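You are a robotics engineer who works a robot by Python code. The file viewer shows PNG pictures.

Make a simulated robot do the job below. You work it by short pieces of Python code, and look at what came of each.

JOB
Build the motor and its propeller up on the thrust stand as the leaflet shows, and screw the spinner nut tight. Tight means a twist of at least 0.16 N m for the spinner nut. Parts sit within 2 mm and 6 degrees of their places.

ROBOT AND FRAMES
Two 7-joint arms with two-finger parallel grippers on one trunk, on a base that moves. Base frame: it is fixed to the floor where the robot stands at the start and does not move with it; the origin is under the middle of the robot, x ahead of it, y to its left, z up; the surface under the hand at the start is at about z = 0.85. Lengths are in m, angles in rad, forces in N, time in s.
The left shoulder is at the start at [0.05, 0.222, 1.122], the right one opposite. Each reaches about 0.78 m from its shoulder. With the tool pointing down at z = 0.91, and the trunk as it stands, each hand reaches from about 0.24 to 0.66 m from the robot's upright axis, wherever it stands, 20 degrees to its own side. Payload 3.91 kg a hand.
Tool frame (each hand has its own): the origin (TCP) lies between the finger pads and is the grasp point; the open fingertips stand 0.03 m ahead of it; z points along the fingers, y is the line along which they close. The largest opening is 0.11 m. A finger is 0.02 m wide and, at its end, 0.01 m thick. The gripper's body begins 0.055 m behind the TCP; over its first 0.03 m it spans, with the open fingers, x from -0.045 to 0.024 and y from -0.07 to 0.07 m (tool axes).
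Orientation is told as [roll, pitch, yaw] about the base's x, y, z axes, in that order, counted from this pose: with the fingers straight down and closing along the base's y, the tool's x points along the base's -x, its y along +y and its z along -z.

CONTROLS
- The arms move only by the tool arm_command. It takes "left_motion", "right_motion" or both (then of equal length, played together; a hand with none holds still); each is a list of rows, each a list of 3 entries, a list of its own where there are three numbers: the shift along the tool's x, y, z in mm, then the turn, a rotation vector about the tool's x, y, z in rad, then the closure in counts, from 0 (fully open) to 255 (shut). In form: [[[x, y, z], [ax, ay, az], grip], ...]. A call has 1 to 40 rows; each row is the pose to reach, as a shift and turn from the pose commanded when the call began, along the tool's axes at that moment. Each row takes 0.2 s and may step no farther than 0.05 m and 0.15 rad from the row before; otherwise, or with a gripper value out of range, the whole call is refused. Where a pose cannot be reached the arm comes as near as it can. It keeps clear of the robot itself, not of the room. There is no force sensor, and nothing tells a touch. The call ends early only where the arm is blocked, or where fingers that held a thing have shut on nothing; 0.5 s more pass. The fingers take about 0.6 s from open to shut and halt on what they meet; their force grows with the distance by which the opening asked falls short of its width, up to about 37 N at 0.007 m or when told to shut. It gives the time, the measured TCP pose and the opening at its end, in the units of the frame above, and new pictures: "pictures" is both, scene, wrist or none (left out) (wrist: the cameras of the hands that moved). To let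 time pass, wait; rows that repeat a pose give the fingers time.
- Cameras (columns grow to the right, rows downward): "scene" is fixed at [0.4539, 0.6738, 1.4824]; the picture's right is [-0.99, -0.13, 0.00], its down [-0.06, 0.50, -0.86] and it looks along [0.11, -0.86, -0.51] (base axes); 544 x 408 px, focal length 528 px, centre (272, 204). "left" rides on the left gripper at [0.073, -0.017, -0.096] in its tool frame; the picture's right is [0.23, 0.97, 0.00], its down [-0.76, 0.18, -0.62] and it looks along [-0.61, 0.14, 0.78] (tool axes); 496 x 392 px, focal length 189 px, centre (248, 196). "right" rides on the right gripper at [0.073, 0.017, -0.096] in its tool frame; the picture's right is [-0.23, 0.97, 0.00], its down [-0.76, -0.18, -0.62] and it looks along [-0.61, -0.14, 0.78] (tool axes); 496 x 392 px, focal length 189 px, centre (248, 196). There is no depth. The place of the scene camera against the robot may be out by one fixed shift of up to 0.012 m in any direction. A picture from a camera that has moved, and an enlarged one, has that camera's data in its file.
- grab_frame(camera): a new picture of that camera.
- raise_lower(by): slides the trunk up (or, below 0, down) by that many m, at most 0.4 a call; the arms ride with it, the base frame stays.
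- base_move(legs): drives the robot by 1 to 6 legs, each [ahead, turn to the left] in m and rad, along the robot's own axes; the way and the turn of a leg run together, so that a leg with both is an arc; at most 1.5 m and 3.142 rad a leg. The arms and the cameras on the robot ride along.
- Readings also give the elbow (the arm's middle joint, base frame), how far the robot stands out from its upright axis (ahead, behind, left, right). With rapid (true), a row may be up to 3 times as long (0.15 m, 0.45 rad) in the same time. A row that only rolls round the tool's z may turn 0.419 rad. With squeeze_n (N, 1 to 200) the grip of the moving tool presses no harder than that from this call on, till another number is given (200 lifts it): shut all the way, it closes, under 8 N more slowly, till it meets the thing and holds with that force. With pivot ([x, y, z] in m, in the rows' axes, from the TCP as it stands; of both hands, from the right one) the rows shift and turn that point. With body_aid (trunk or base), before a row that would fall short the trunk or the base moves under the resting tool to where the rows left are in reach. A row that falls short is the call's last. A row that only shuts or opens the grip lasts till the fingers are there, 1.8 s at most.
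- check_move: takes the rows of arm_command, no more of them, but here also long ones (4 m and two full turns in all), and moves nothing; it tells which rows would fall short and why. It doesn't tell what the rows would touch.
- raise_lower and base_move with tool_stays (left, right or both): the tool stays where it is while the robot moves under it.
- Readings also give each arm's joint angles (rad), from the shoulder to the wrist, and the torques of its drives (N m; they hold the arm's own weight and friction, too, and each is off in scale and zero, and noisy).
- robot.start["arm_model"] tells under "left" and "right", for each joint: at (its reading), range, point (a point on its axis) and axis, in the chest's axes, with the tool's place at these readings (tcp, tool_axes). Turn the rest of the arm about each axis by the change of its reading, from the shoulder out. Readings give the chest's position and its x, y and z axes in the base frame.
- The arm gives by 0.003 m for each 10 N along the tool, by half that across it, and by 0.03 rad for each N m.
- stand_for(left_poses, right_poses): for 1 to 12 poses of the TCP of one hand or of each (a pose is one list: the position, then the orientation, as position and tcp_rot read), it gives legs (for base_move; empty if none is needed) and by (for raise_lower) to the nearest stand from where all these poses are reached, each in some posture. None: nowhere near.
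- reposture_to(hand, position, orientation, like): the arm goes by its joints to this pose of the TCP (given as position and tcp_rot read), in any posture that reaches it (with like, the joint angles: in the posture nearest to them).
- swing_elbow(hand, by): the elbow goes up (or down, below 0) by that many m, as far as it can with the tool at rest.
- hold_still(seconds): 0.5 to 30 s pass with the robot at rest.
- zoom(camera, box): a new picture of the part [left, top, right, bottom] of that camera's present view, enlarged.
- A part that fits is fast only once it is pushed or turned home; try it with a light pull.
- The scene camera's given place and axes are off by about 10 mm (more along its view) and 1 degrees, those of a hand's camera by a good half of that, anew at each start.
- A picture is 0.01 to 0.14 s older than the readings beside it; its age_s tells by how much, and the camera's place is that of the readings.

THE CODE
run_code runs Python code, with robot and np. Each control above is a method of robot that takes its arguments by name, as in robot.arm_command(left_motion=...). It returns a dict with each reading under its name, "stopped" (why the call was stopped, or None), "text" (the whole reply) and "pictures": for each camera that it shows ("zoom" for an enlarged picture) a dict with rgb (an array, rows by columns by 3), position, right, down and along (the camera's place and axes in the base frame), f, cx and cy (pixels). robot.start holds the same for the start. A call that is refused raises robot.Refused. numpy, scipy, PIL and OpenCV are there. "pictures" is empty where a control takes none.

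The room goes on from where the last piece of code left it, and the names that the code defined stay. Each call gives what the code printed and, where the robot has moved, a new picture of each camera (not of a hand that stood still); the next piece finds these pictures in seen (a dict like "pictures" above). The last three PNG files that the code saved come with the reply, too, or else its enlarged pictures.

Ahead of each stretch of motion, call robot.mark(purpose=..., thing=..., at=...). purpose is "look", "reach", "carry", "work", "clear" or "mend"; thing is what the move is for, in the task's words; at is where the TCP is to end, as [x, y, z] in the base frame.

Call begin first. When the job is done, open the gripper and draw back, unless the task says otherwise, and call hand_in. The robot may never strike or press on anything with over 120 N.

Request:
begin()

```text
The code runs in /workdir/runs/start0.
clock: 0.0
left_position: [0.2618, 0.0983, 1.2042]
left_tcp_rot: [-0.002, -0.003, 0.002]
left_finger_gap: 0.1101
left_joint angles: [2.417, 0.599, -1.497, 1.932, -0.703, 1.791, -1.676]
left_joint torques: [7.3, -1.07, 4.17, -4.31, -0.03, 0.01, 0.04]
left_elbow: [0.2195, 0.372, 1.3159]
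right_position: [0.4422, -0.1495, 1.1701]
right_tcp_rot: [0.001, -0.002, -0.001]
right_finger_gap: 0.1104
right_joint angles: [1.984, 0.548, -1.367, 1.459, -1.236, 2.011, -2.117]
right_joint torques: [8.86, 0.25, 5.48, -0.83, -0.15, -0.1, -0.16]
right_elbow: [0.292, -0.3579, 1.232]
trunk travel left (down, up): [-0.364, 0.118]
robot x, y, heading: [-0.0007, 0.0024, 0.001]
stands out: [0.487, 0.293, 0.432, 0.429]
chest position: [0.0002, 0.0003, 1.1222]
chest axes: [[1.0, 0.0, 0.0], [0.0, 1.0, 0.0], [0.0, 0.0, 1.0]]
at 0 s; pictures: scene, right, left
```

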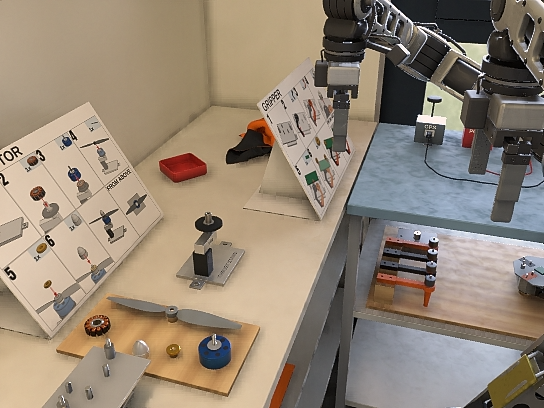

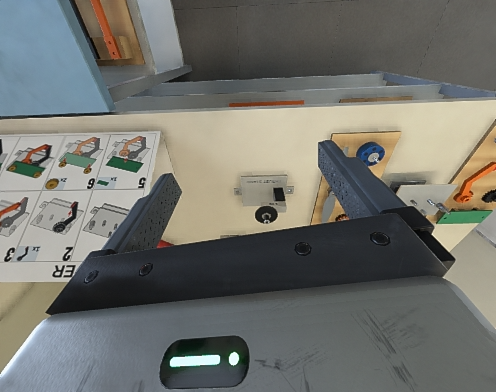

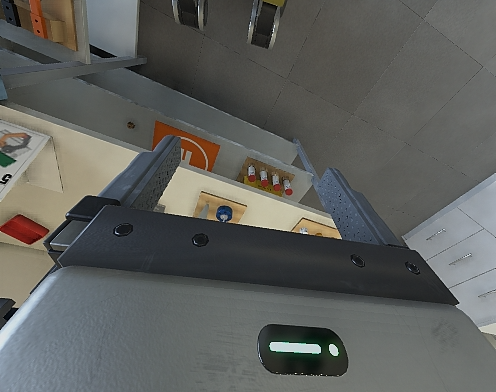

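```python
from PIL import Image
import json
print(robot.start.keys())
print(robot.start['arm_model'])
def Z(cam,box,name):
    r=robot.zoom(camera=cam,box=box)
    p=r['pictures']['zoom']
    Image.fromarray(p['rgb']).save(name)
    print(p['rgb'].shape,{k:v for k,v in p.items() if k!='rgb'})
    return p
z1=Z('scene',[0,90,180,225],'a.png')
z2=Z('scene',[0,205,180,340],'b.png')
z3=Z('scene',[50,260,270,408],'c.png')
```

```text
dict_keys(['stopped', 'text', 'clock', 'left_position', 'left_tcp_rot', 'left_finger_gap', 'left_joint angles', 'left_joint torques', 'left_elbow', 'right_position', 'right_tcp_rot', 'right_finger_gap', 'right_joint angles', 'right_joint torques', 'right_elbow', 'trunk travel left (down, up)', 'robot x, y, heading', 'stands out', 'chest position', 'chest axes', 'pictures', 'arm_model'])
{'left': {'at': [2.41798, 0.59935, -1.49819, 1.93225, -0.70267, 1.79123, -1.67604], 'range': [[-1.15192, 2.96706], [-0.40143, 2.56563], [-2.56563, 2.56563], [0.03491, 2.51327], [-2.86234, 2.86234], [-2.00713, 2.00713], [-3.00197, 3.00197]], 'point': [[0.05, 0.1578, 0.0], [0.05, 0.2222, 0.0], [0.0988, 0.2726, 0.0552], [0.219, 0.3737, 0.1936], [0.2411, 0.289, 0.2288], [0.2616, 0.0991, 0.272], [0.2616, 0.099, 0.217]], 'axis': [[0.0, -1.0, 0.0], [-0.7495, 0.0, 0.6621], [-0.5467, -0.5641, -0.6188], [0.7746, -0.0599, -0.6297], [-0.1043, 0.9698, -0.2205], [0.9942, 0.1071, 0.0009], [-0.0011, 0.0018, 1.0]], 'slides': [False, False, False, False, False, False, False], 'tcp': [0.2618, 0.0987, 0.082], 'tool_axes': [[-1.0, -0.002, -0.0011], [-0.002, 1.0, -0.0018], [0.0011, -0.0018, -1.0]]}, 'right': {'at': [1.98461, 0.54856, -1.36677, 1.45927, -1.23622, 2.00992, -2.11674], 'range': [[-1.15192, 2.96706], [-0.40143, 2.56563], [-2.56563, 2.56563], [0.03491, 2.51327], [-2.86234,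 2.86234], [-2.00713, 2.00713], [-3.00197, 3.00197]], 'point': [[0.05, -0.1578, 0.0], [0.05, -0.2222, 0.0], [0.1197, -0.2688, 0.0306], [0.2902, -0.3607, 0.1099], [0.3483, -0.3018, 0.1552], [0.4404, -0.1505, 0.2387], [0.4405, -0.1505, 0.1837]], 'axis': [[0.0, -1.0, 0.0], [0.4021, 0.0, -0.9156], [0.7812, -0.5215, 0.3431], [-0.4905, -0.1728, 0.8541], [0.4707, 0.7723, 0.4266], [-0.8538, 0.5206, -0.0005], [0.0012, 0.001, -1.0]], 'slides': [False, False, False, False, False, False, False], 'tcp': [0.4407, -0.1503, 0.0487], 'tool_axes': [[-1.0, 0.0017, -0.0012], [0.0017, 1.0, 0.001], [0.0012, 0.001, -1.0]]}}
(408, 544, 3) {'position': array([0.4539, 0.6738, 1.4824]), 'right': array([-0.992 , -0.1265,  0.    ]), 'down': array([-0.0639,  0.501 , -0.8631]), 'along': array([ 0.1092, -0.8561, -0.5051]), 'f': 1594.4, 'cx': 822.0, 'cy': 344.5, 'age_s': 0.101}
(408, 544, 3) {'position': array([0.4539, 0.6738, 1.4824]), 'right': array([-0.992 , -0.1265,  0.    ]), 'down': array([-0.0639,  0.501 , -0.8631]), 'along': array([ 0.1092, -0.8561, -0.5051]), 'f': 1594.4, 'cx': 822.0, 'cy': -3.0, 'age_s': 0.101}
(408, 544, 3) {'position': array([0.4539, 0.6738, 1.4824]), 'right': array([-0.992 , -0.1265,  0.    ]), 'down': array([-0.0639,  0.501 , -0.8631]), 'along': array([ 0.1092, -0.8561, -0.5051]), 'f': 1304.5, 'cx': 548.9, 'cy': -96.4, 'age_s': 0.101}
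at 0 s; pictures: a.png, b.png, c.png
```

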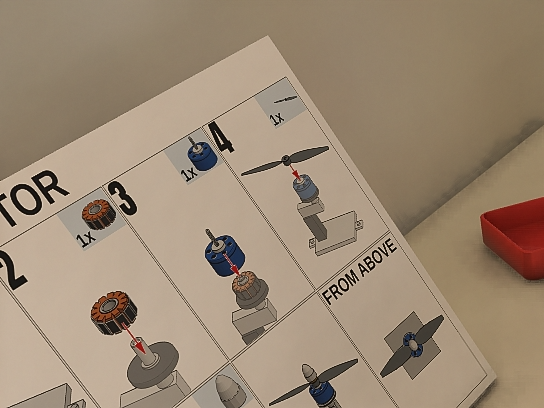

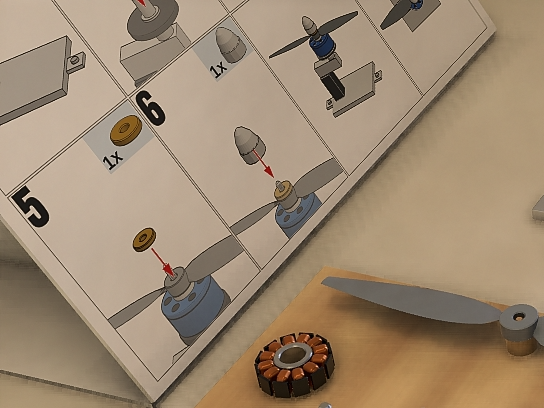

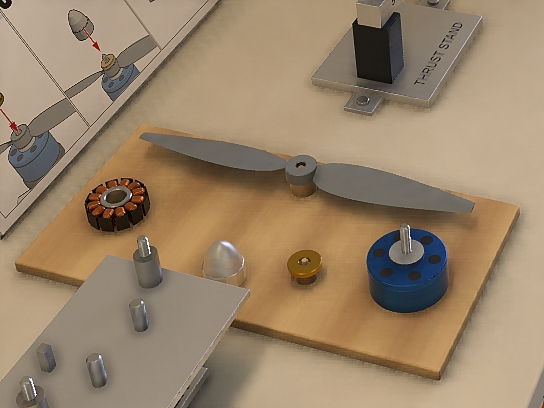

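```python
z1=Z('scene',[160,200,270,290],'a.png')
z2=Z('scene',[0,150,90,260],'b.png')
z3=Z('scene',[70,290,170,365],'c.png')
```

```text
(408, 544, 3) {'position': array([0.4539, 0.6738, 1.4824]), 'right': array([-0.992 , -0.1265,  0.    ]), 'down': array([-0.0639,  0.501 , -0.8631]), 'along': array([ 0.1092, -0.8561, -0.5051]), 'f': 2391.7, 'cx': 530.4, 'cy': 18.1, 'age_s': 0.101}
(408, 544, 3) {'position': array([0.4539, 0.6738, 1.4824]), 'right': array([-0.992 , -0.1265,  0.    ]), 'down': array([-0.0639,  0.501 , -0.8631]), 'along': array([ 0.1092, -0.8561, -0.5051]), 'f': 1956.8, 'cx': 1008.9, 'cy': 200.3, 'age_s': 0.101}
(408, 544, 3) {'position': array([0.4539, 0.6738, 1.4824]), 'right': array([-0.992 , -0.1265,  0.    ]), 'down': array([-0.0639,  0.501 , -0.8631]), 'along': array([ 0.1092, -0.8561, -0.5051]), 'f': 2870.0, 'cx': 1098.9, 'cy': -467.8, 'age_s': 0.101}
at 0 s; pictures: a.png, b.png, c.png
```

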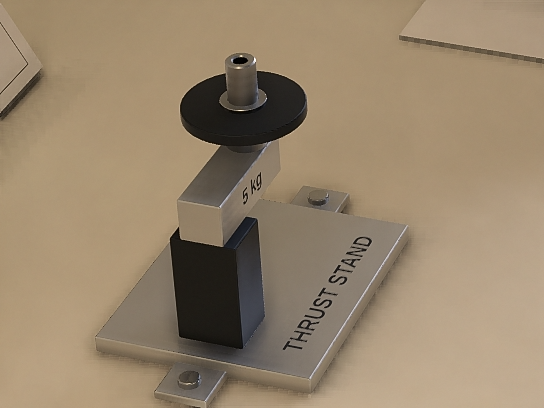

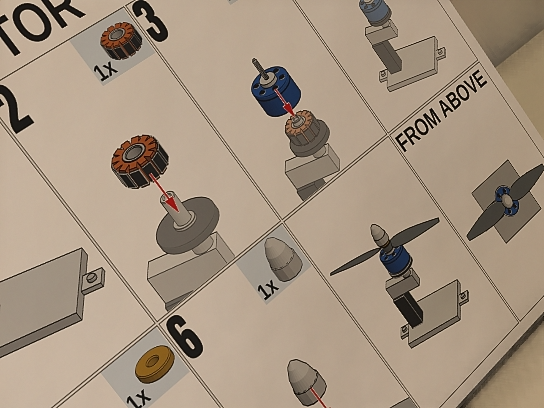

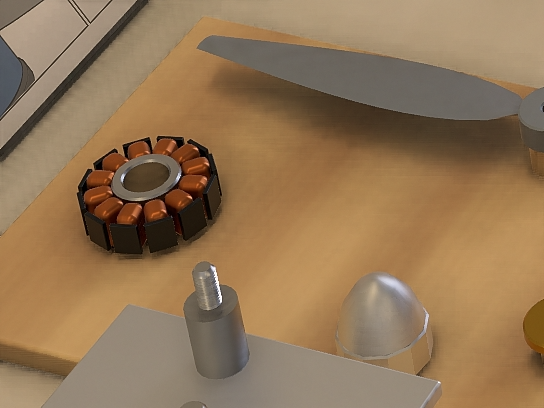

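```python
z1=Z('scene',[145,300,245,375],'a.png')
z2=Z('right',[220,160,310,231],'b.png')
z3=Z('right',[300,120,420,230],'c.png')
```

```text
(408, 544, 3) {'position': array([0.4539, 0.6738, 1.4824]), 'right': array([-0.992 , -0.1265,  0.    ]), 'down': array([-0.0639,  0.501 , -0.8631]), 'along': array([ 0.1092, -0.8561, -0.5051]), 'f': 2870.0, 'cx': 690.9, 'cy': -522.2, 'age_s': 0.101}
(392, 496, 3) {'position': array([ 0.3685, -0.1329,  1.2657]), 'right': array([0.2297, 0.9733, 0.0019]), 'down': array([ 0.7602, -0.1806,  0.6241]), 'along': array([ 0.6077, -0.1418, -0.7815]), 'f': 1041.0, 'cx': 154.3, 'cy': 198.8, 'age_s': 0.046}
(392, 496, 3) {'position': array([ 0.3685, -0.1329,  1.2657]), 'right': array([0.2297, 0.9733, 0.0019]), 'down': array([ 0.7602, -0.1806,  0.6241]), 'along': array([ 0.6077, -0.1418, -0.7815]), 'f': 673.1, 'cx': -151.1, 'cy': 270.8, 'age_s': 0.046}
at 0 s; pictures: a.png, b.png, c.png
```

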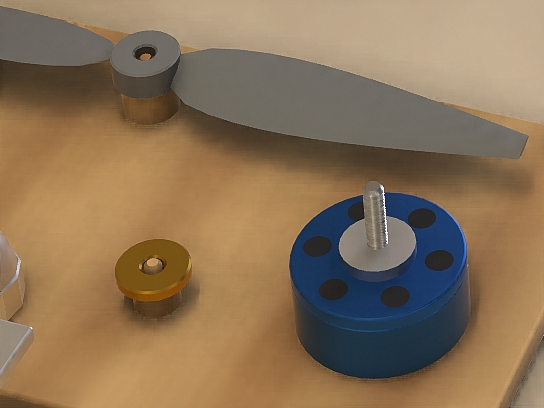

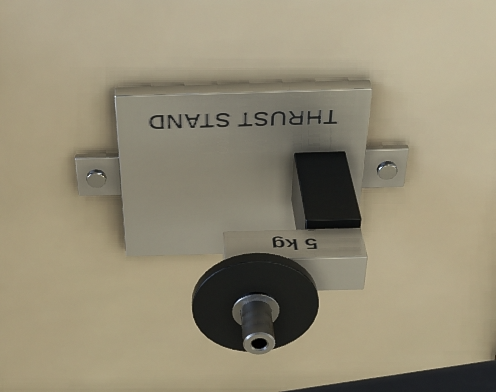

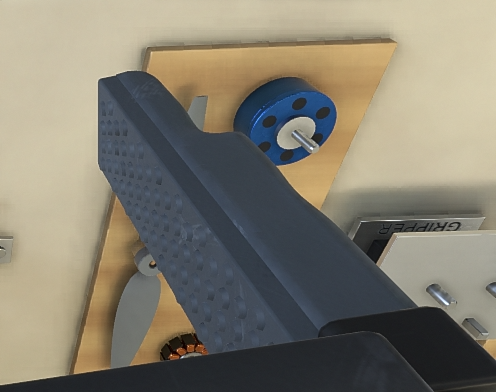

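```python
def Z(cam,box,name=None,up=2):
    r=robot.zoom(camera=cam,box=box)
    p=r['pictures']['zoom']
    if name:
        im=Image.fromarray(p['rgb']); im=im.resize((im.width*up,im.height*up),Image.BICUBIC); im.save(name)
    return p
z1=Z('scene',[90,175,170,245],'a.png')
z2=Z('scene',[0,230,110,330],'b.png')
z3=Z('scene',[40,110,130,205],'c.png')
for k,p in robot.start['pictures'].items(): print(k,{a:b for a,b in p.items() if a!='rgb'})
```

```text
scene {'position': array([0.4539, 0.6738, 1.4824]), 'right': array([-0.992 , -0.1265,  0.    ]), 'down': array([-0.0639,  0.501 , -0.8631]), 'along': array([ 0.1092, -0.8561, -0.5051]), 'f': 527.6, 'cx': 272.0, 'cy': 204.0, 'age_s': 0.101}
right {'position': array([ 0.3685, -0.1329,  1.2657]), 'right': array([0.2297, 0.9733, 0.0019]), 'down': array([ 0.7602, -0.1806,  0.6241]), 'along': array([ 0.6077, -0.1418, -0.7815]), 'f': 188.9, 'cx': 248.0, 'cy': 196.0, 'age_s': 0.046}
left {'position': array([0.1886, 0.0829, 1.3006]), 'right': array([-0.2286,  0.9736, -0.0024]), 'down': array([0.7603, 0.18  , 0.6241]), 'along': array([ 0.608 ,  0.1408, -0.7814]), 'f': 188.9, 'cx': 248.0, 'cy': 196.0, 'age_s': 0.049}
at 0 s; pictures: a.png, b.png, c.png
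```

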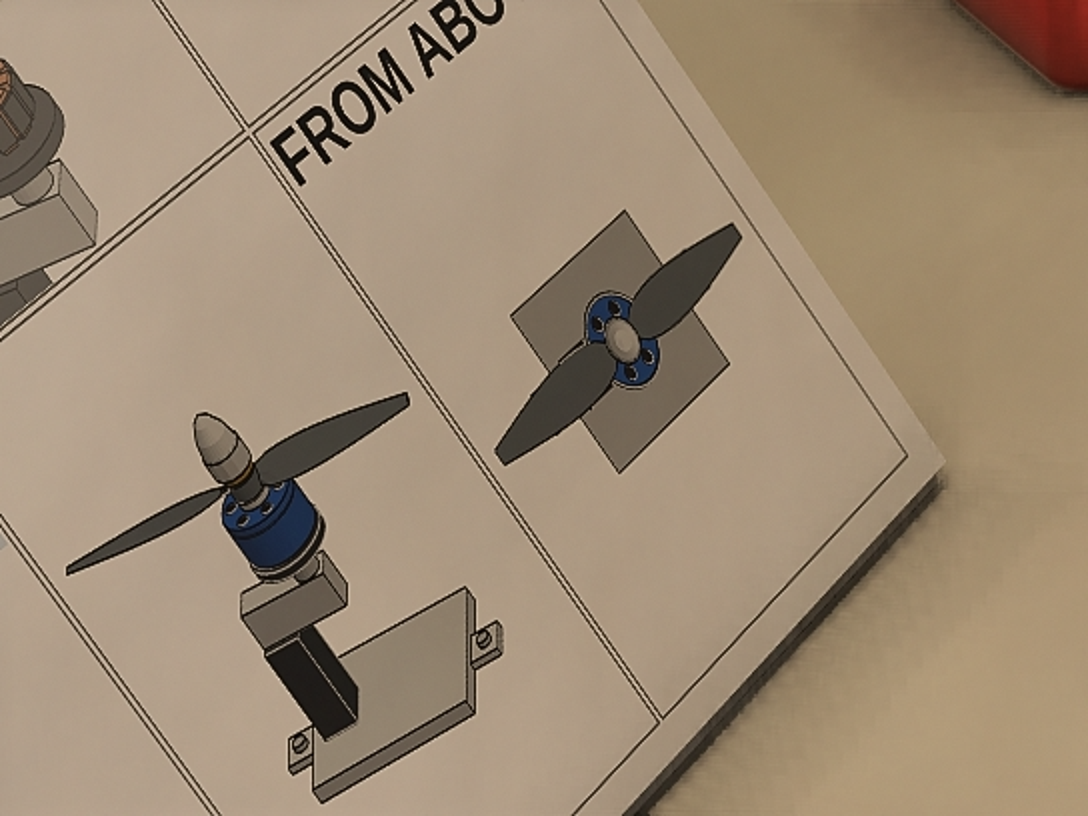

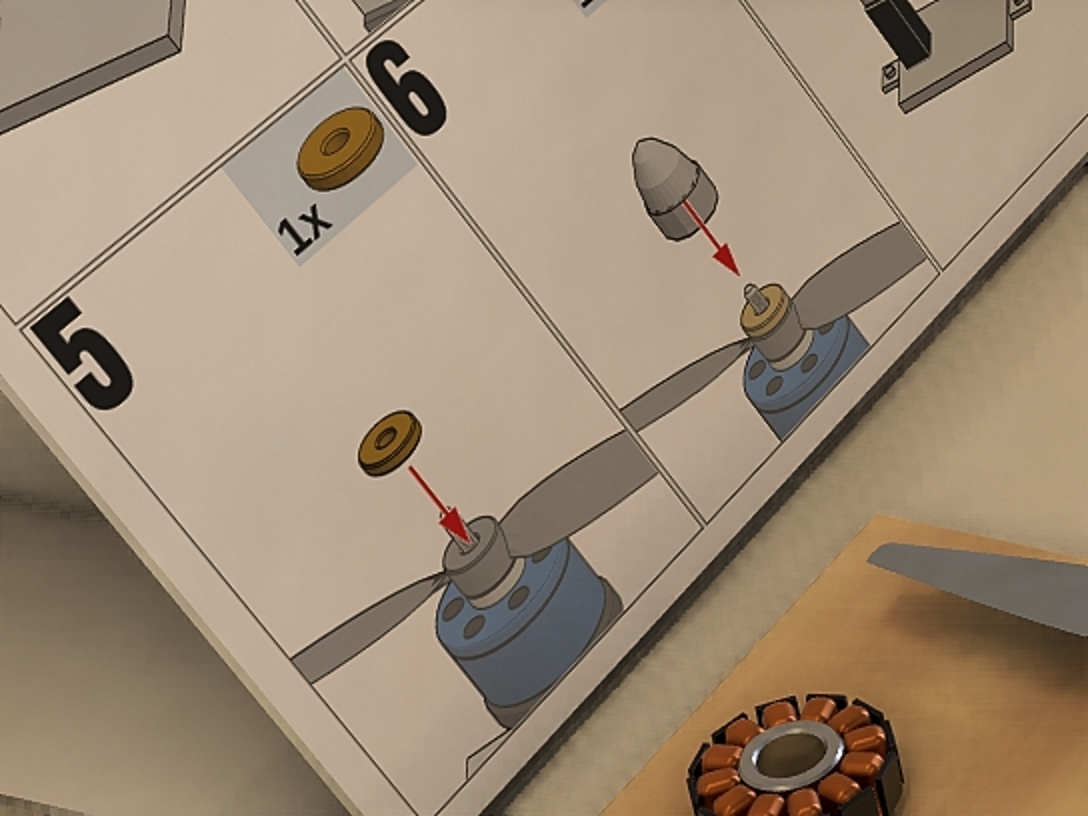

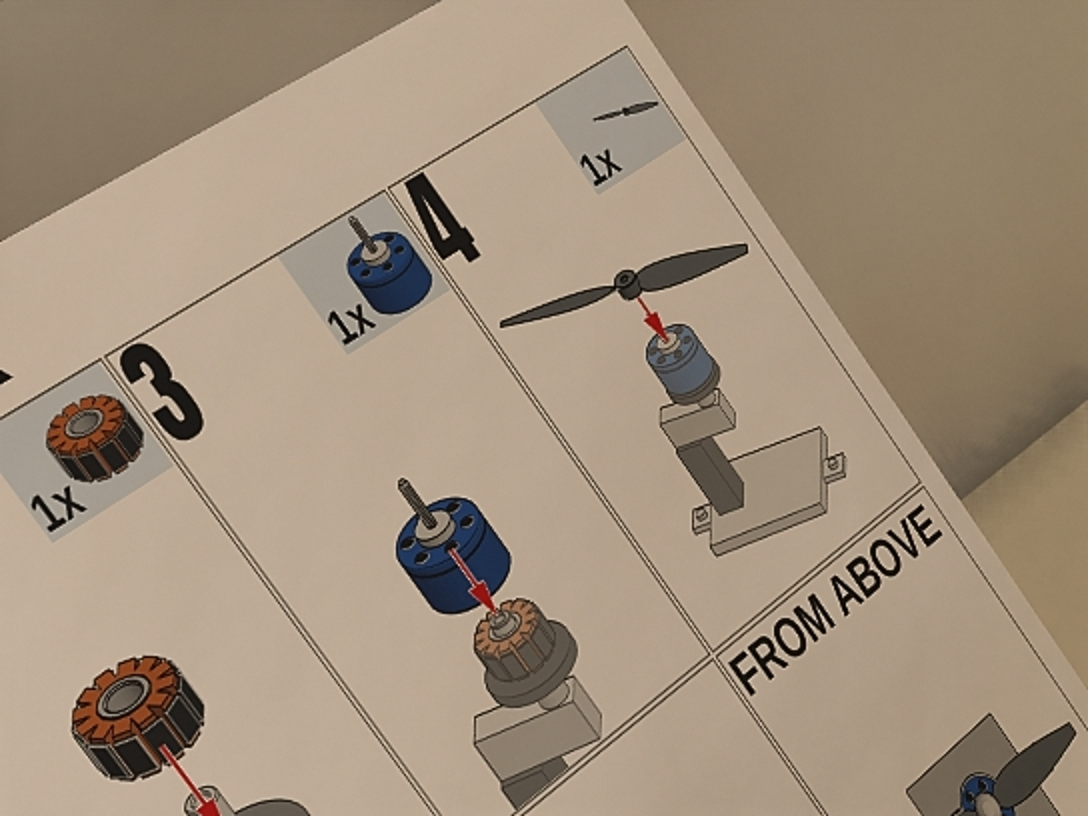

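```python
import cv2, pickle
from scipy.spatial.transform import Rotation as Rot
from scipy.optimize import least_squares
np.set_printoptions(precision=4,suppress=True,linewidth=160)
def ray(p,u,v):
    d=p['along']+p['right']*(u-p['cx'])/p['f']+p['down']*(v-p['cy'])/p['f']
    return np.array(p['position']),d/np.linalg.norm(d)
def proj(p,X):
    X=np.asarray(X,float)-p['position']
    z=X@p['along']
    return np.stack([p['cx']+p['f']*(X@p['right'])/z,p['cy']+p['f']*(X@p['down'])/z],-1)
def onz(p,u,v,z):
    o,d=ray(p,u,v); return o+d*(z-o[2])/d[2]
def tri(obs):
    A=np.zeros((3,3));b=np.zeros(3)
    rs=[ray(*o) for o in obs]
    for o,d in rs:
        M=np.eye(3)-np.outer(d,d);A+=M;b+=M@o
    X=np.linalg.solve(A,b)
    return X,[np.linalg.norm(np.cross(X-o,d)) for o,d in rs]
P={}
P['s_stand']=Z('scene',[165,205,265,292],'a.png')
P['r_stand']=Z('right',[222,165,304,230],'b.png')
P['l_0']=Z('left',[140,170,260,240],'c.png')
```

```text
at 0 s; pictures: a.png, b.png, c.png
```

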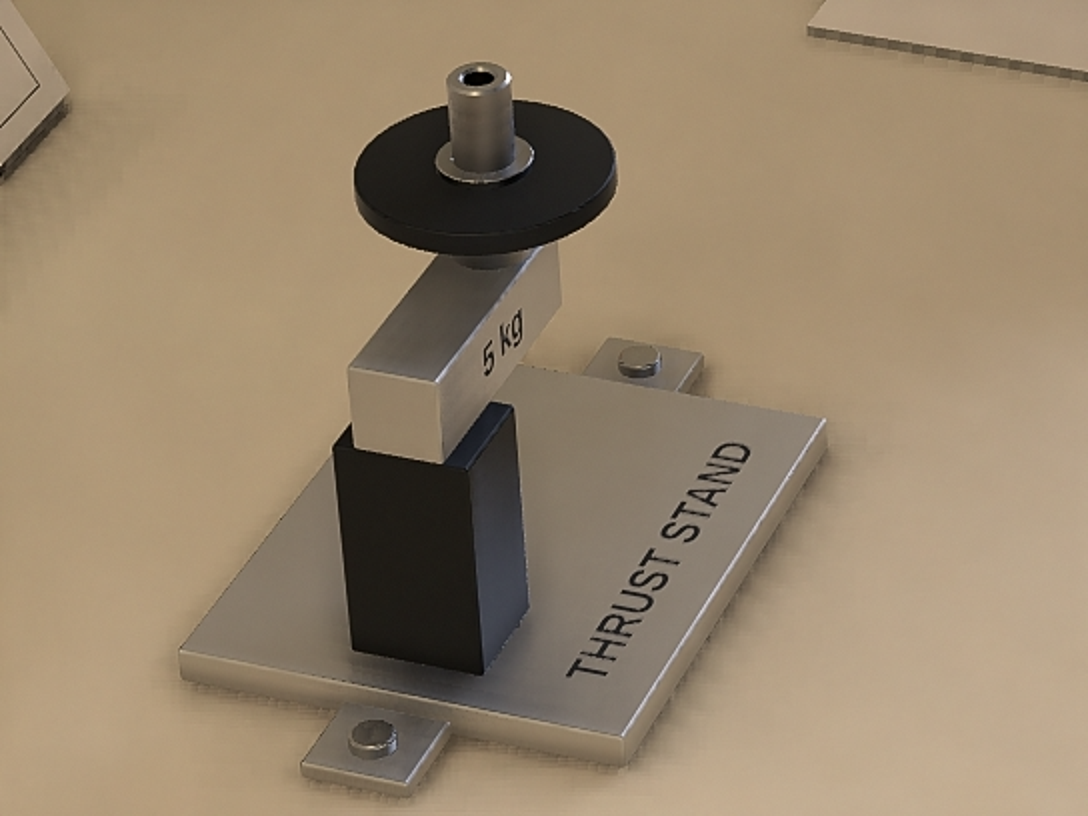

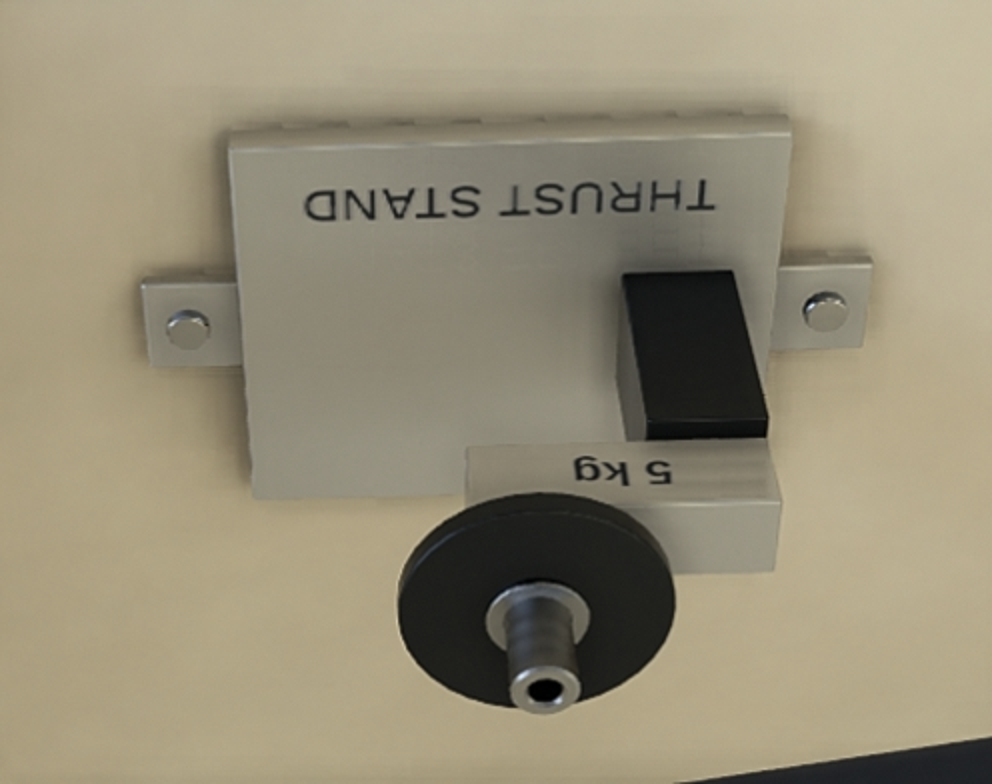

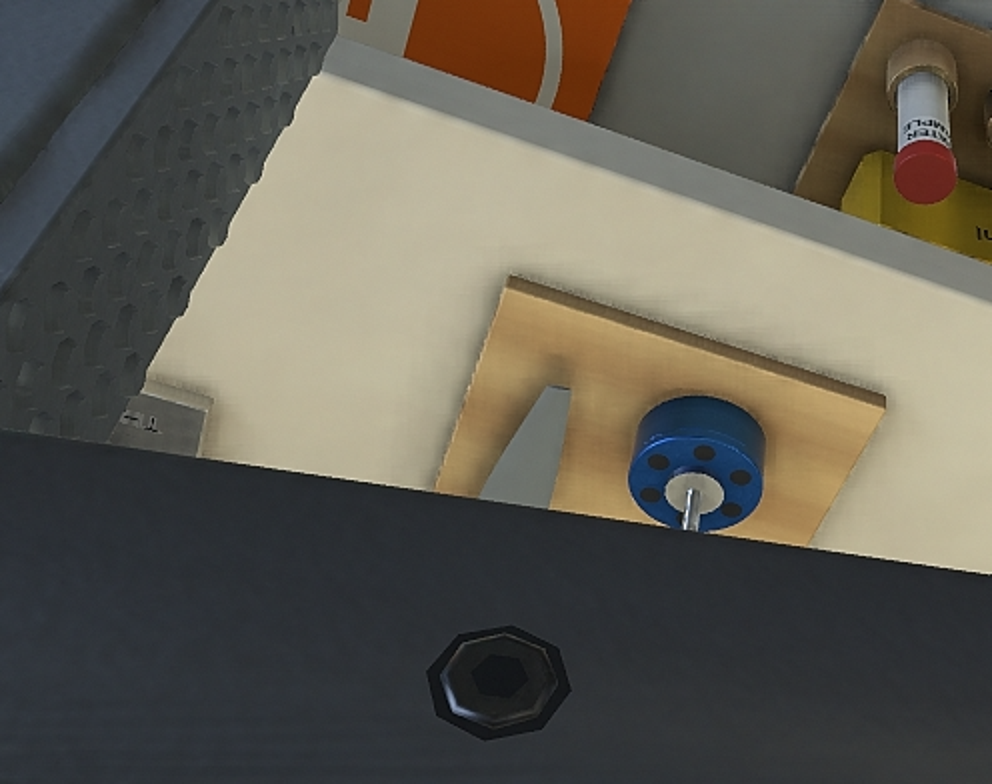

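```python
def T2(*obs): return tri([(P[k],u/2,v/2) for k,u,v in obs])
for n,a,b in [('tube',(479,78),(545,689)),('bolt-y',(640,355),(187,331)),('bolt+y',(373,733),(828,313)),('c1',(826,420),(229,150)),('c2',(623,738),(791,135)),('beam',(438,381),(781,503)),('beam2',(349,368),(775,571))]:
    print(n,T2(('s_stand',)+a,('r_stand',)+b))
P['s_board']=Z('scene',[50,270,270,408],'a.png')
P['r_board']=Z('right',[305,120,415,230],'b.png')
P['s_all']=Z('scene',[0,0,544,408],'c.png')
```

```text
tube (array([ 0.685 , -0.1617,  0.9626]), [np.float64(0.0031801844622183473), np.float64(0.0031801844622182333)])
bolt-y (array([ 0.6721, -0.2339,  0.8459]), [np.float64(0.0029468330601489356), np.float64(0.0029468330601489017)])
bolt+y (array([ 0.6974, -0.0895,  0.8501]), [np.float64(0.0032776728249988224), np.float64(0.0032776728249990406)])
c1 (array([ 0.6255, -0.2117,  0.8473]), [np.float64(0.0028123632721012634), np.float64(0.0028123632721010704)])
c2 (array([ 0.6467, -0.0929,  0.8511]), [np.float64(0.003279653643010521), np.float64(0.0032796536430106443)])
beam (array([ 0.6841, -0.1106,  0.9235]), [np.float64(0.003473673803330232), np.float64(0.0034736738033300635)])
beam2 (array([ 0.703 , -0.1137,  0.9229]), [np.float64(0.003555973821341297), np.float64(0.0035559738213411943)])
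at 0 s; pictures: a.png, b.png, c.png
```

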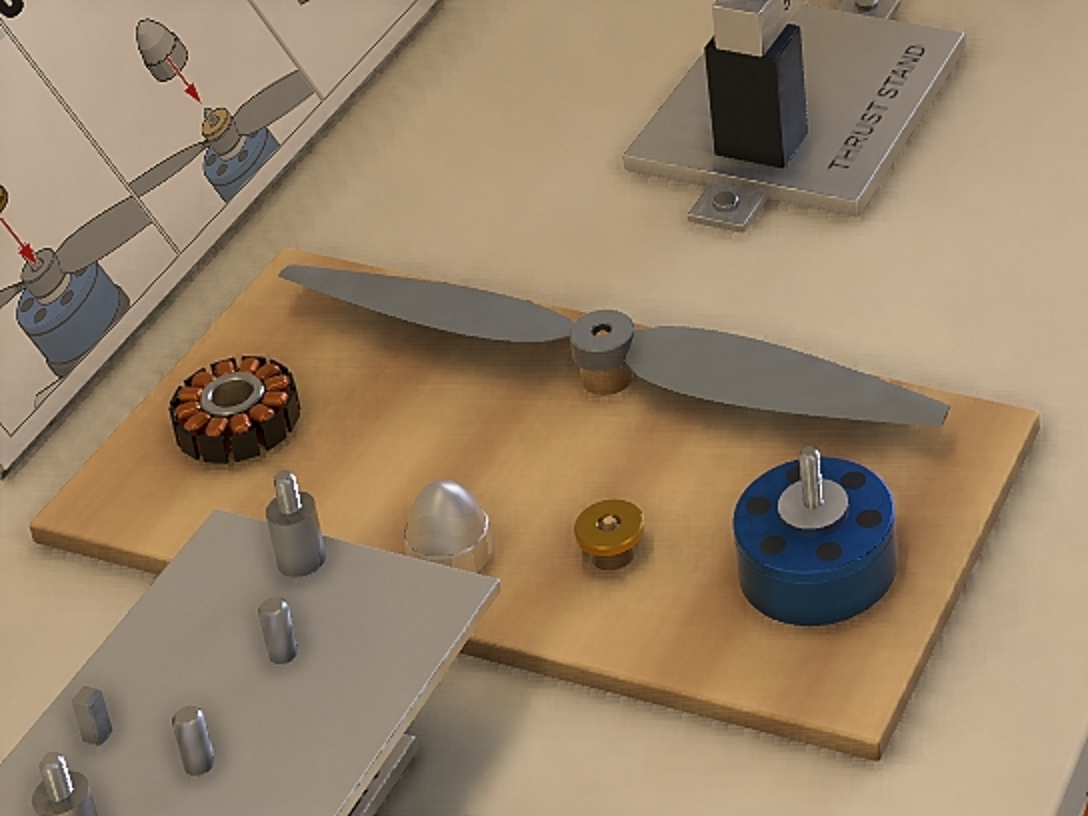

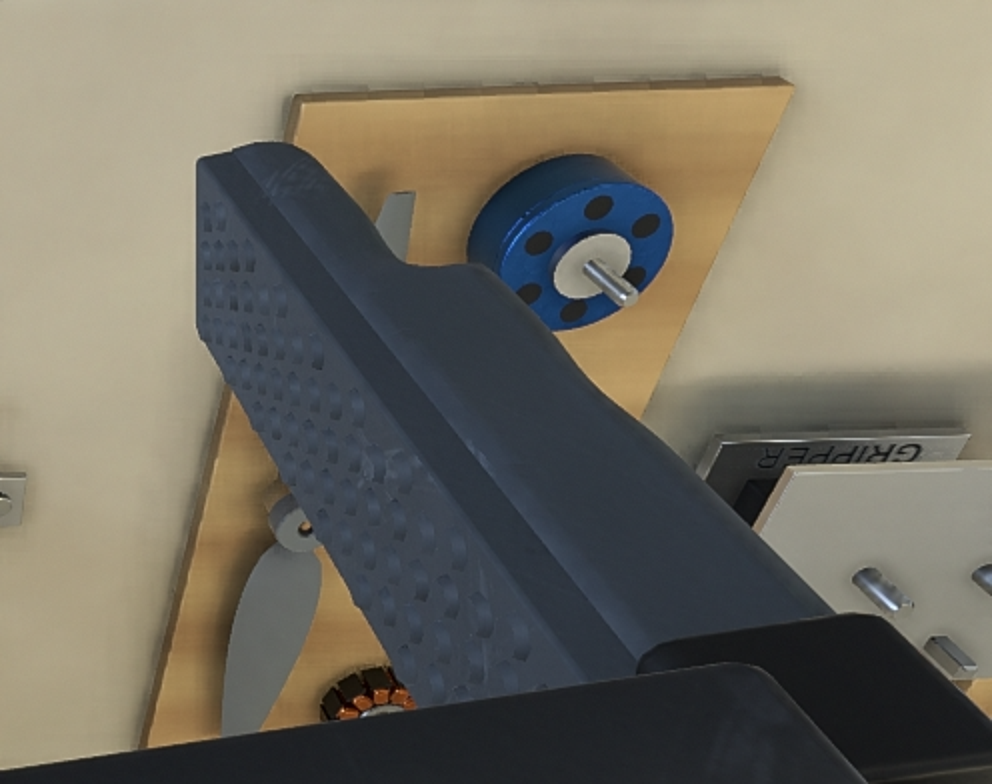

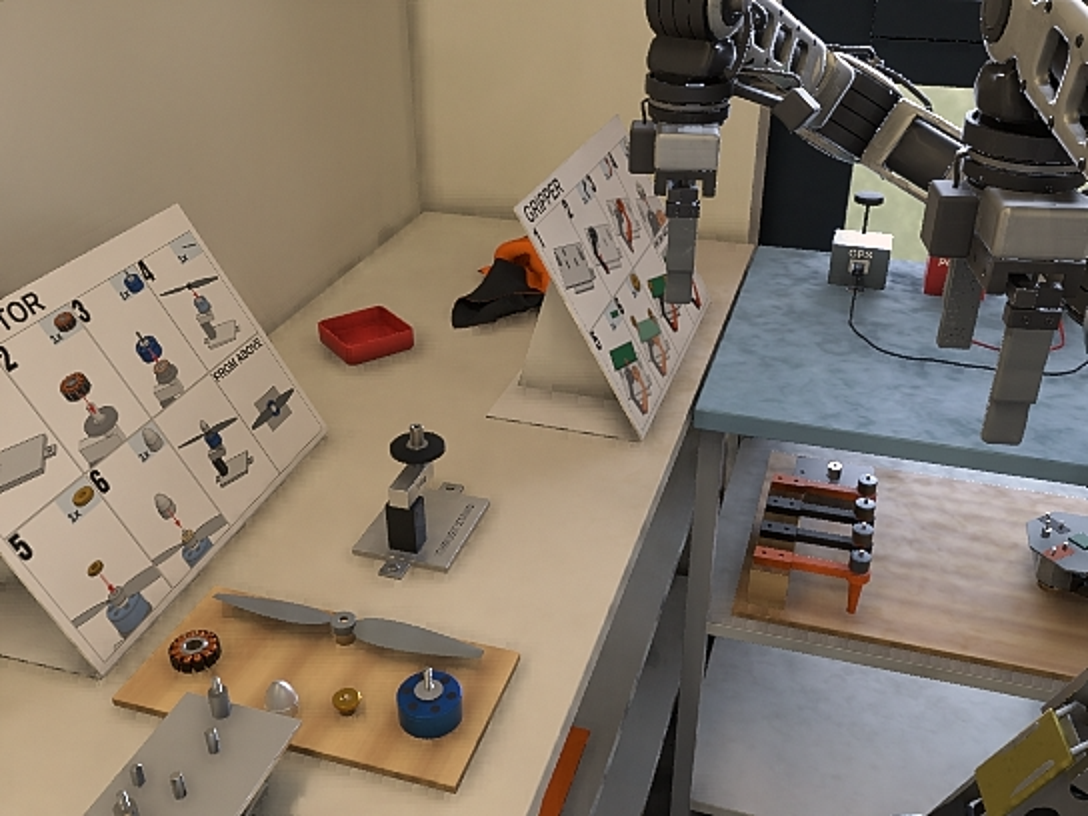

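```python
print('shaft tip',T2(('s_board',810,452),('r_board',629,298)))
print('corner -x-y',T2(('s_board',1040,412),('r_board',299,100),('l_0',507,286)))
print('corner -x+y',T2(('s_board',878,745),('r_board',795,84),('l_0',887,408)))
print('corner -x-y rl',T2(('r_board',299,100),('l_0',507,286)))
print('corner -x+y rl',T2(('r_board',795,84),('l_0',887,408)))
print('hub',T2(('s_board',602,329),('r_board',305,529)))
print('tip',T2(('s_board',947,414),('r_board',404,193),('l_0',560,387)))
print('gripper plate corner',T2(('s_board',500,581),('r_board',791,470)))
S=P['s_board']
for n,u,v,z in [('stator',232,393,.865),('spinner',447,520,.862),('washer',609,523,.866),('bell',813,503,.885),('prop far tip',284,271,.87),('b3',31,527,.85),('b4',282,249,.85),('gp2',215,511,.92),('leaf',2,478,.843)]:
    print(n,onz(S,u/2,v/2,z))
S=P['s_all']
for n,u,v,z in [('leafA1',102,676,.843),('leafA2',327,436,.843),('leafB1',640,440,.843),('leafB2',487,416,.843),('leafB3',712,300,.843),('edge1',520,816,.843),('edge2',755,247,.843),('blue1',695,412,.843),('blue2',1088,460,.843)]:
    print(n,onz(S,u/2,v/2,z))
```

```text
shaft tip (array([0.6195, 0.0947, 0.905 ]), [np.float64(0.0025800050785050894), np.float64(0.0025800050785050274)])
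corner -x-y (array([0.5591, 0.0185, 0.8517]), [np.float64(0.0031267445088295287), np.float64(0.004664508936266956), np.float64(0.006171561483258082)])
corner -x+y (array([0.5854, 0.1657, 0.8545]), [np.float64(0.00350851048084938), np.float64(0.0062198067269984905), np.float64(0.007631189014945744)])
corner -x-y rl (array([0.5711, 0.0219, 0.8328]), [np.float64(0.000148217023152044), np.float64(0.00014821702315195512)])
corner -x+y rl (array([0.6008, 0.1766, 0.8327]), [np.float64(0.0018898400402300607), np.float64(0.0018898400402299345)])
hub (array([0.7128, 0.0154, 0.8758]), [np.float64(0.003755154423273424), np.float64(0.0037551544232735357)])
tip (array([0.5864, 0.0439, 0.8716]), [np.float64(0.0031399478713695084), np.float64(0.005186248083342452), np.float64(0.006302089411233755)])
gripper plate corner (array([0.6977, 0.1576, 0.906 ]), [np.float64(0.00322773489541769), np.float64(0.0032277348954173586)])
stator [0.8285 0.054  0.865 ]
spinner [0.7379 0.098  0.862 ]
washer [0.6845 0.0964 0.866 ]
bell [0.6168 0.098  0.885 ]
prop far tip [ 0.8326 -0.0028  0.87  ]
b3 [0.877 0.107 0.85 ]
b4 [ 0.8506 -0.0367  0.85  ]
gp2 [0.7798 0.157  0.92  ]
leaf [0.9019 0.0809 0.843 ]
leafA1 [0.9028 0.0772 0.843 ]
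leafA2 [ 0.8311 -0.3153  0.843 ]
leafB1 [ 0.4744 -0.3521  0.843 ]
leafB2 [ 0.6567 -0.3828  0.843 ]
leafB3 [ 0.3892 -0.7492  0.843 ]
edge1 [0.5355 0.1711 0.843 ]
edge2 [ 0.3179 -0.9663  0.843 ]
blue1 [ 0.4124 -0.4233  0.843 ]
blue2 [-0.0194 -0.3731  0.843 ]
at 0 s; pictures: none, as the robot has not moved
```

```python
P['l_all']=Z('left',[0,0,496,392],'a.png')
P['r_all']=Z('right',[0,0,496,392],'b.png')
L=P['l_all']
for u,v in [(190,28),(262,46)]:
    for z in (0,0.1,0.4,0.6,0.7): print(z,onz(L,u,v,z))
for z in (0.1,0.4,0.6,0.7): print('knee',onz(P['s_all'],490,385,z))
print(robot.stand_for(left_poses=[[0.83,0.054,0.88,0,0,0],[0.83,0.054,1.0,0,0,0],[0.685,-0.162,0.97,0,0,0],[0.685,-0.162,1.1,0,0,0],[0.617,0.098,0.88,0,0,0]])['text'])
P['tmp']=Z('scene',[424,318,544,408],'c.png')
```

```text
0 [ 0.1906 -0.227   0.    ]
0.1 [ 0.1904 -0.2031  0.1   ]
0.4 [ 0.19   -0.1317  0.4   ]
0.6 [ 0.1897 -0.084   0.6   ]
0.7 [ 0.1895 -0.0602  0.7   ]
0 [0.1757 0.1542 0.    ]
0.1 [0.1767 0.1487 0.1   ]
0.4 [0.1797 0.1323 0.4   ]
0.6 [0.1816 0.1213 0.6   ]
0.7 [0.1826 0.1158 0.7   ]
knee [-0.1027 -0.597   0.1   ]
knee [ 0.0181 -0.3212  0.4   ]
knee [ 0.0986 -0.1373  0.6   ]
knee [ 0.1389 -0.0454  0.7   ]
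legs: [[0.15, 0.0], [0.0, -1.047]]
by: 0.0
at 0 s; pictures: scene, a.png, b.png, c.png
```

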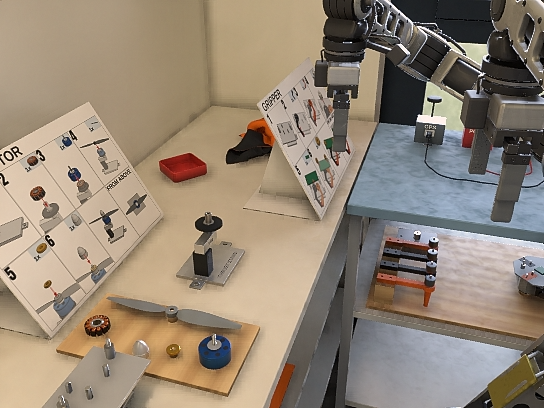

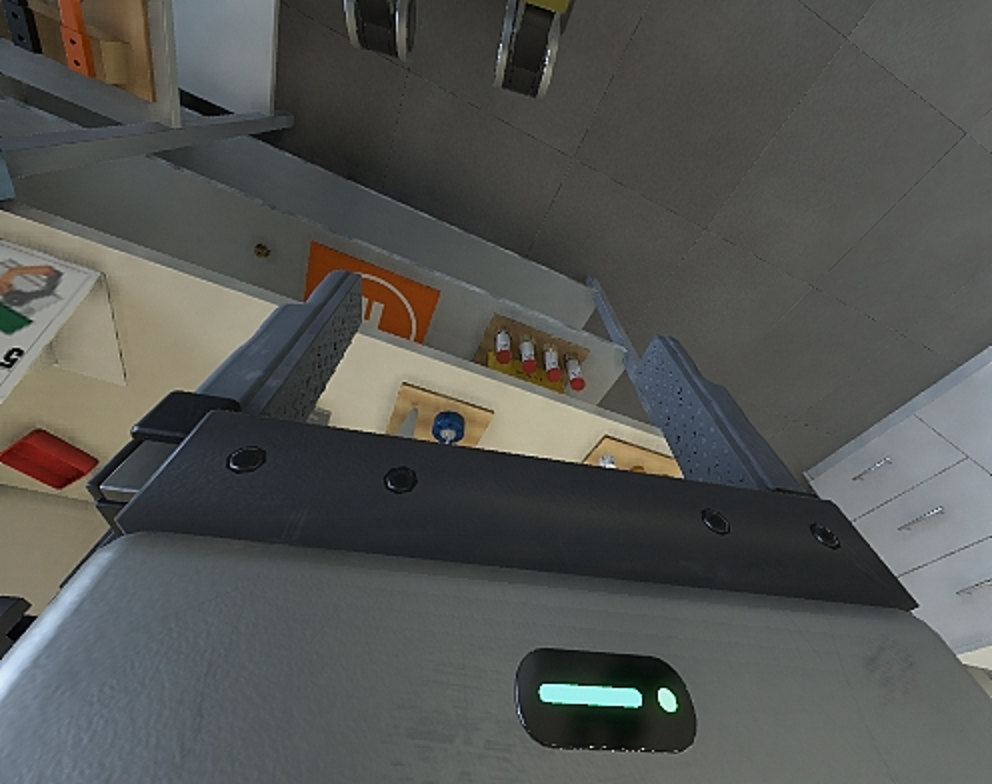

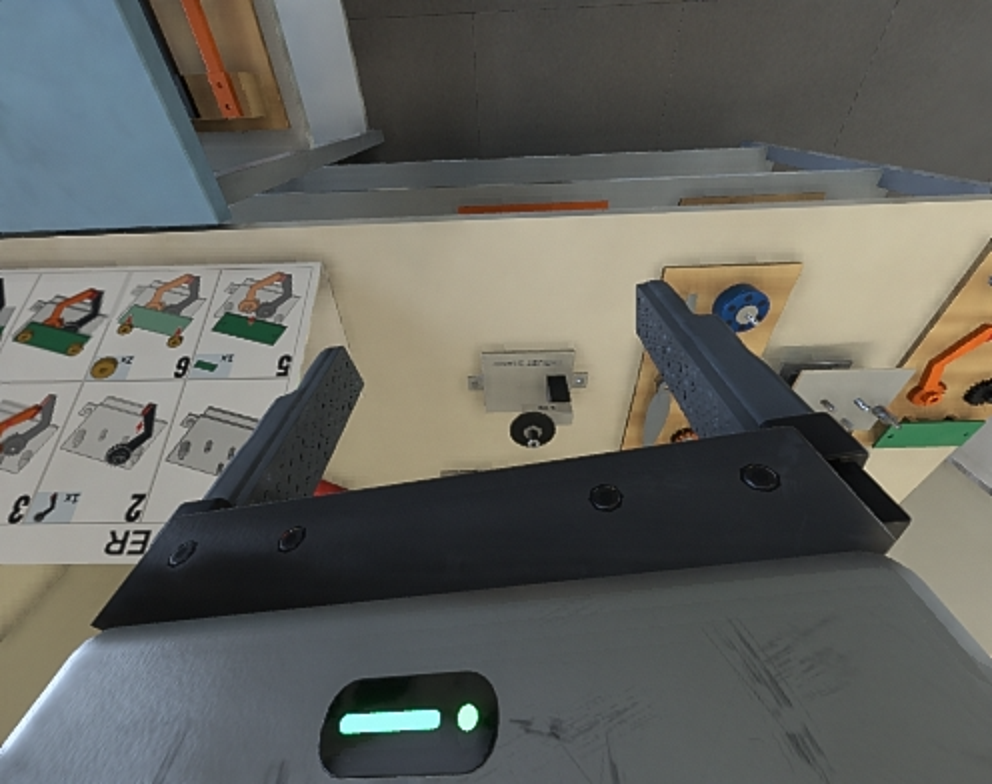

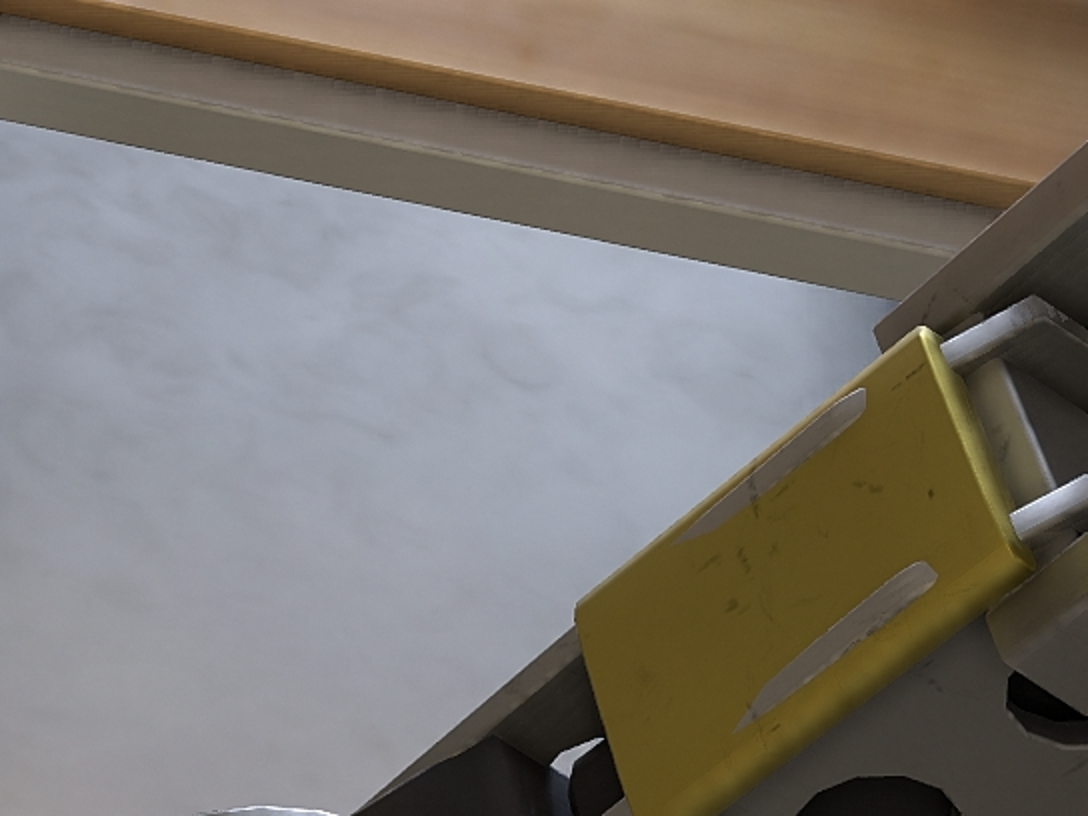

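```python
AM=robot.start['arm_model']
R0=np.diag([-1.,1,-1])
def rpy2R(rpy): return Rot.from_euler('xyz',rpy).as_matrix()@R0
def R2rpy(R): return Rot.from_matrix(R@R0.T).as_euler('xyz')
def Rz(a): return Rot.from_rotvec([0,0,a]).as_matrix()
def fk(h,q):
    m=AM[h];R=np.eye(3);t=np.zeros(3);pts=[];axs=[]
    for i in range(7):
        a=np.array(m['axis'][i]);a=a/np.linalg.norm(a);p=np.array(m['point'][i])
        pts.append(R@p+t);axs.append(R@a)
        Ri=Rot.from_rotvec(a*(q[i]-m['at'][i])).as_matrix()
        t=R@(p-Ri@p)+t;R=R@Ri
    return R@np.array(m['tcp'])+t,R@np.array(m['tool_axes']).T,np.array(pts),np.array(axs)
def ik(h,pos,Rt,chest,hd,q0=None,w=0.002):
    m=AM[h];lo,hi=np.array(m['range']).T
    q0=np.array(m['at'] if q0 is None else q0);q0=np.clip(q0,lo+1e-3,hi-1e-3)
    pc=Rz(hd).T@(np.array(pos)-chest);Rc=Rz(hd).T@Rt
    def f(q):
        p,R,_,_=fk(h,q)
        return np.r_[p-pc,0.2*Rot.from_matrix(R@Rc.T).as_rotvec(),w*(q-q0)]
    s=least_squares(f,q0,bounds=(lo,hi))
    return s.x,np.linalg.norm(s.fun[:6]),Rz(hd)@fk(h,s.x)[2][3]+chest
def Rside(az,tilt=0,camup=True):
    z=np.array([np.cos(az)*np.cos(tilt),np.sin(az)*np.cos(tilt),-np.sin(tilt)])
    y=np.array([np.sin(az),-np.cos(az),0])*(1 if camup else -1)
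    return np.c_[np.cross(y,z),y,z]
d=np.radians
chest=np.array([0.22,-0.02,1.122]);hd=d(-10.5)
for n,p,y in [('stator',[.8285,.054,.885],-10),('stator',[.8285,.054,.885],-55),('stator',[.8285,.054,.885],-100),('bell',[.617,.098,.89],-55),('prop',[.713,.015,.895],-10),('stand',[.685,-.162,.98],-55),('stand',[.685,-.162,1.06],-100),('stand',[.685,-.162,1.06],-55),('stand',[.685,-.162,1.06],30)]:
    print(n,y,*ik('left',p,rpy2R([0,0,d(y)]),chest,hd))
rng=np.random.default_rng(0)
for az in (0,15,30):
  for cu in (True,False):
    for back in (0.015,0.13):
        R=Rside(d(az),0,cu)
        print(az,cu,back,*ik('right',np.array([.685,-.162,.96])-back*R[:,2],R,chest,hd))
```

```text
stator -10 [ 1.6608  0.3659 -1.9701  0.9586 -1.2842  1.3238 -2.5928] 6.71524890362839e-05 [0.6052 0.2254 1.1399]
stator -55 [ 1.6297  0.4779 -1.8474  1.2513 -1.5703  1.304  -3.002 ] 0.043450208654747115 [0.5999 0.2575 1.1327]
stator -100 [ 2.0252  0.3451 -2.5656  1.6865 -1.8289  0.6247 -3.002 ] 0.11759448980126129 [0.5841 0.2305 1.2315]
bell -55 [ 1.8238  0.8696 -2.0205  2.1115 -1.5598  1.2701 -2.7147] 3.973659945183871e-05 [0.547  0.3649 1.1652]
prop -10 [ 1.773   0.4979 -1.9789  1.5788 -1.3871  1.2639 -2.1169] 2.097319332147756e-05 [0.5945 0.2648 1.1686]
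stand -55 [ 1.8374 -0.0318 -1.8231  1.1287 -1.2168  1.4581 -2.8117] 6.389351870596522e-05 [0.5873 0.1086 1.1955]
stand -100 [ 1.7531  0.0791 -1.4062  1.461  -1.5704  1.7046 -3.002 ] 0.08501006742428684 [0.5982 0.1399 1.1794]
stand -55 [ 1.9575 -0.0541 -1.7467  1.0277 -1.1408  1.6093 -2.8623] 7.705868359528282e-05 [0.5741 0.104  1.2305]
stand 30 [ 2.0285 -0.0716 -1.8743  1.0277 -1.0101  1.5431 -1.4146] 4.577266537199126e-05 [0.5655 0.101  1.2473]
0 True 0.015 [ 0.2656  0.3779 -0.8379  2.1613 -0.7169 -0.9339 -2.1281] 9.622891994688347e-05 [ 0.2967 -0.3579  0.8534]
0 True 0.13 [-0.2469  0.3514 -0.759   2.4791 -0.9586 -0.8088 -2.273 ] 9.256395811613193e-05 [ 0.1579 -0.3256  0.8429]
0 False 0.015 [ 2.0202 -0.0978 -2.5656  2.1578 -2.8623  1.7228 -0.435 ] 0.028374836926257762 [ 0.5045 -0.2582  1.235 ]
0 False 0.13 [ 2.088  -0.3532 -2.5656  2.5018 -2.6262  2.0071 -0.1018] 0.0270436616351513 [ 0.4929 -0.1816  1.2436]
15 True 0.015 [ 0.6358  0.7493 -1.1743  2.1789 -0.5964 -0.8111 -1.7228] 9.756818045379822e-05 [ 0.3348 -0.4597  0.9412]
15 True 0.13 [ 0.5561  1.0724 -1.3894  2.5133 -0.8901 -0.9713 -1.5137] 0.00025743186558666487 [ 0.2685 -0.5113  0.9884]
15 False 0.015 [ 0.0886  0.3337 -0.4147  2.1679 -2.8623  0.5289 -3.002 ] 0.024832086783385082 [ 0.2549 -0.3439  0.8409]
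15 False 0.13 [-0.363   0.4851 -0.2319  2.5104 -2.8623  0.4374 -3.002 ] 0.02197479776174858 [ 0.1294 -0.3662  0.867 ]
30 True 0.015 [ 0.7483  0.8933 -1.2284  2.1133 -0.6469 -0.4329 -1.5044] 8.764477477669944e-05 [ 0.328  -0.4898  0.9791]
30 True 0.13 [ 0.9077  1.3194 -1.6169  2.3885 -1.1967 -0.5691 -0.9347] 0.00010068353019052455 [ 0.2488 -0.5394  1.0638]
30 False 0.015 [ 0.2496  0.6046 -0.599   2.1136 -2.7956  0.344  -2.8277] 0.0001151278863280078 [ 0.2763 -0.4191  0.8826]
30 False 0.13 [-0.2588  0.8575 -0.2401  2.3883 -2.5638  0.1752 -3.0019] 0.00012385073898255617 [ 0.1568 -0.46    0.9253]
at 0 s; pictures: none, as the robot has not moved
```

```python
LOG=[robot.start]
def show(r,hs=('left','right')):
    print('stopped:',r['stopped'],'t',r['clock'],'chest',r['chest position'])
    for h in hs:
        print(h,r[h+'_position'],r[h+'_tcp_rot'],'gap',r[h+'_finger_gap'],'\n   q',r[h+'_joint angles'],'\n   tq',r[h+'_joint torques'],'elbow',r[h+'_elbow'])
robot.mark(purpose='reach',thing='stator',at=[0.505,0.028,1.274])
r=robot.raise_lower(by=0.07);LOG.append(r)
r=robot.base_move(legs=[[0.23,-0.183]]);LOG.append(r)
print(r['text'])
```

```text
clock: 7.6
left_position: [0.4919, 0.035, 1.2746]
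left_tcp_rot: [-0.002, -0.001, -0.17]
left_finger_gap: 0.1101
left_joint angles: [2.417, 0.6, -1.497, 1.934, -0.703, 1.791, -1.676]
left_joint torques: [7.61, -0.88, 3.87, -4.35, -0.05, 0.01, 0.06]
left_elbow: [0.4976, 0.3091, 1.386]
right_position: [0.625, -0.2416, 1.2415]
right_tcp_rot: [0.001, -0.001, -0.173]
right_finger_gap: 0.1104
right_joint angles: [1.984, 0.55, -1.367, 1.461, -1.237, 2.009, -2.117]
right_joint torques: [9.02, 0.23, 5.76, -0.59, -0.14, -0.1, -0.14]
right_elbow: [0.4411, -0.4252, 1.3044]
trunk travel left (down, up): [-0.434, 0.048]
robot x, y, heading: [0.2156, -0.0192, -0.169]
stands out: [0.487, 0.293, 0.432, 0.429]
chest position: [0.2166, -0.0183, 1.1927]
chest axes: [[0.9853, -0.1709, 0.0], [0.1709, 0.9853, 0.0], [0.0, 0.0, 1.0]]
stopped in leg 1: the robot was blocked (the scanner: something stands in the base's way); the commanded pose is now the measured one
at 8 s; pictures: scene, right, left
```

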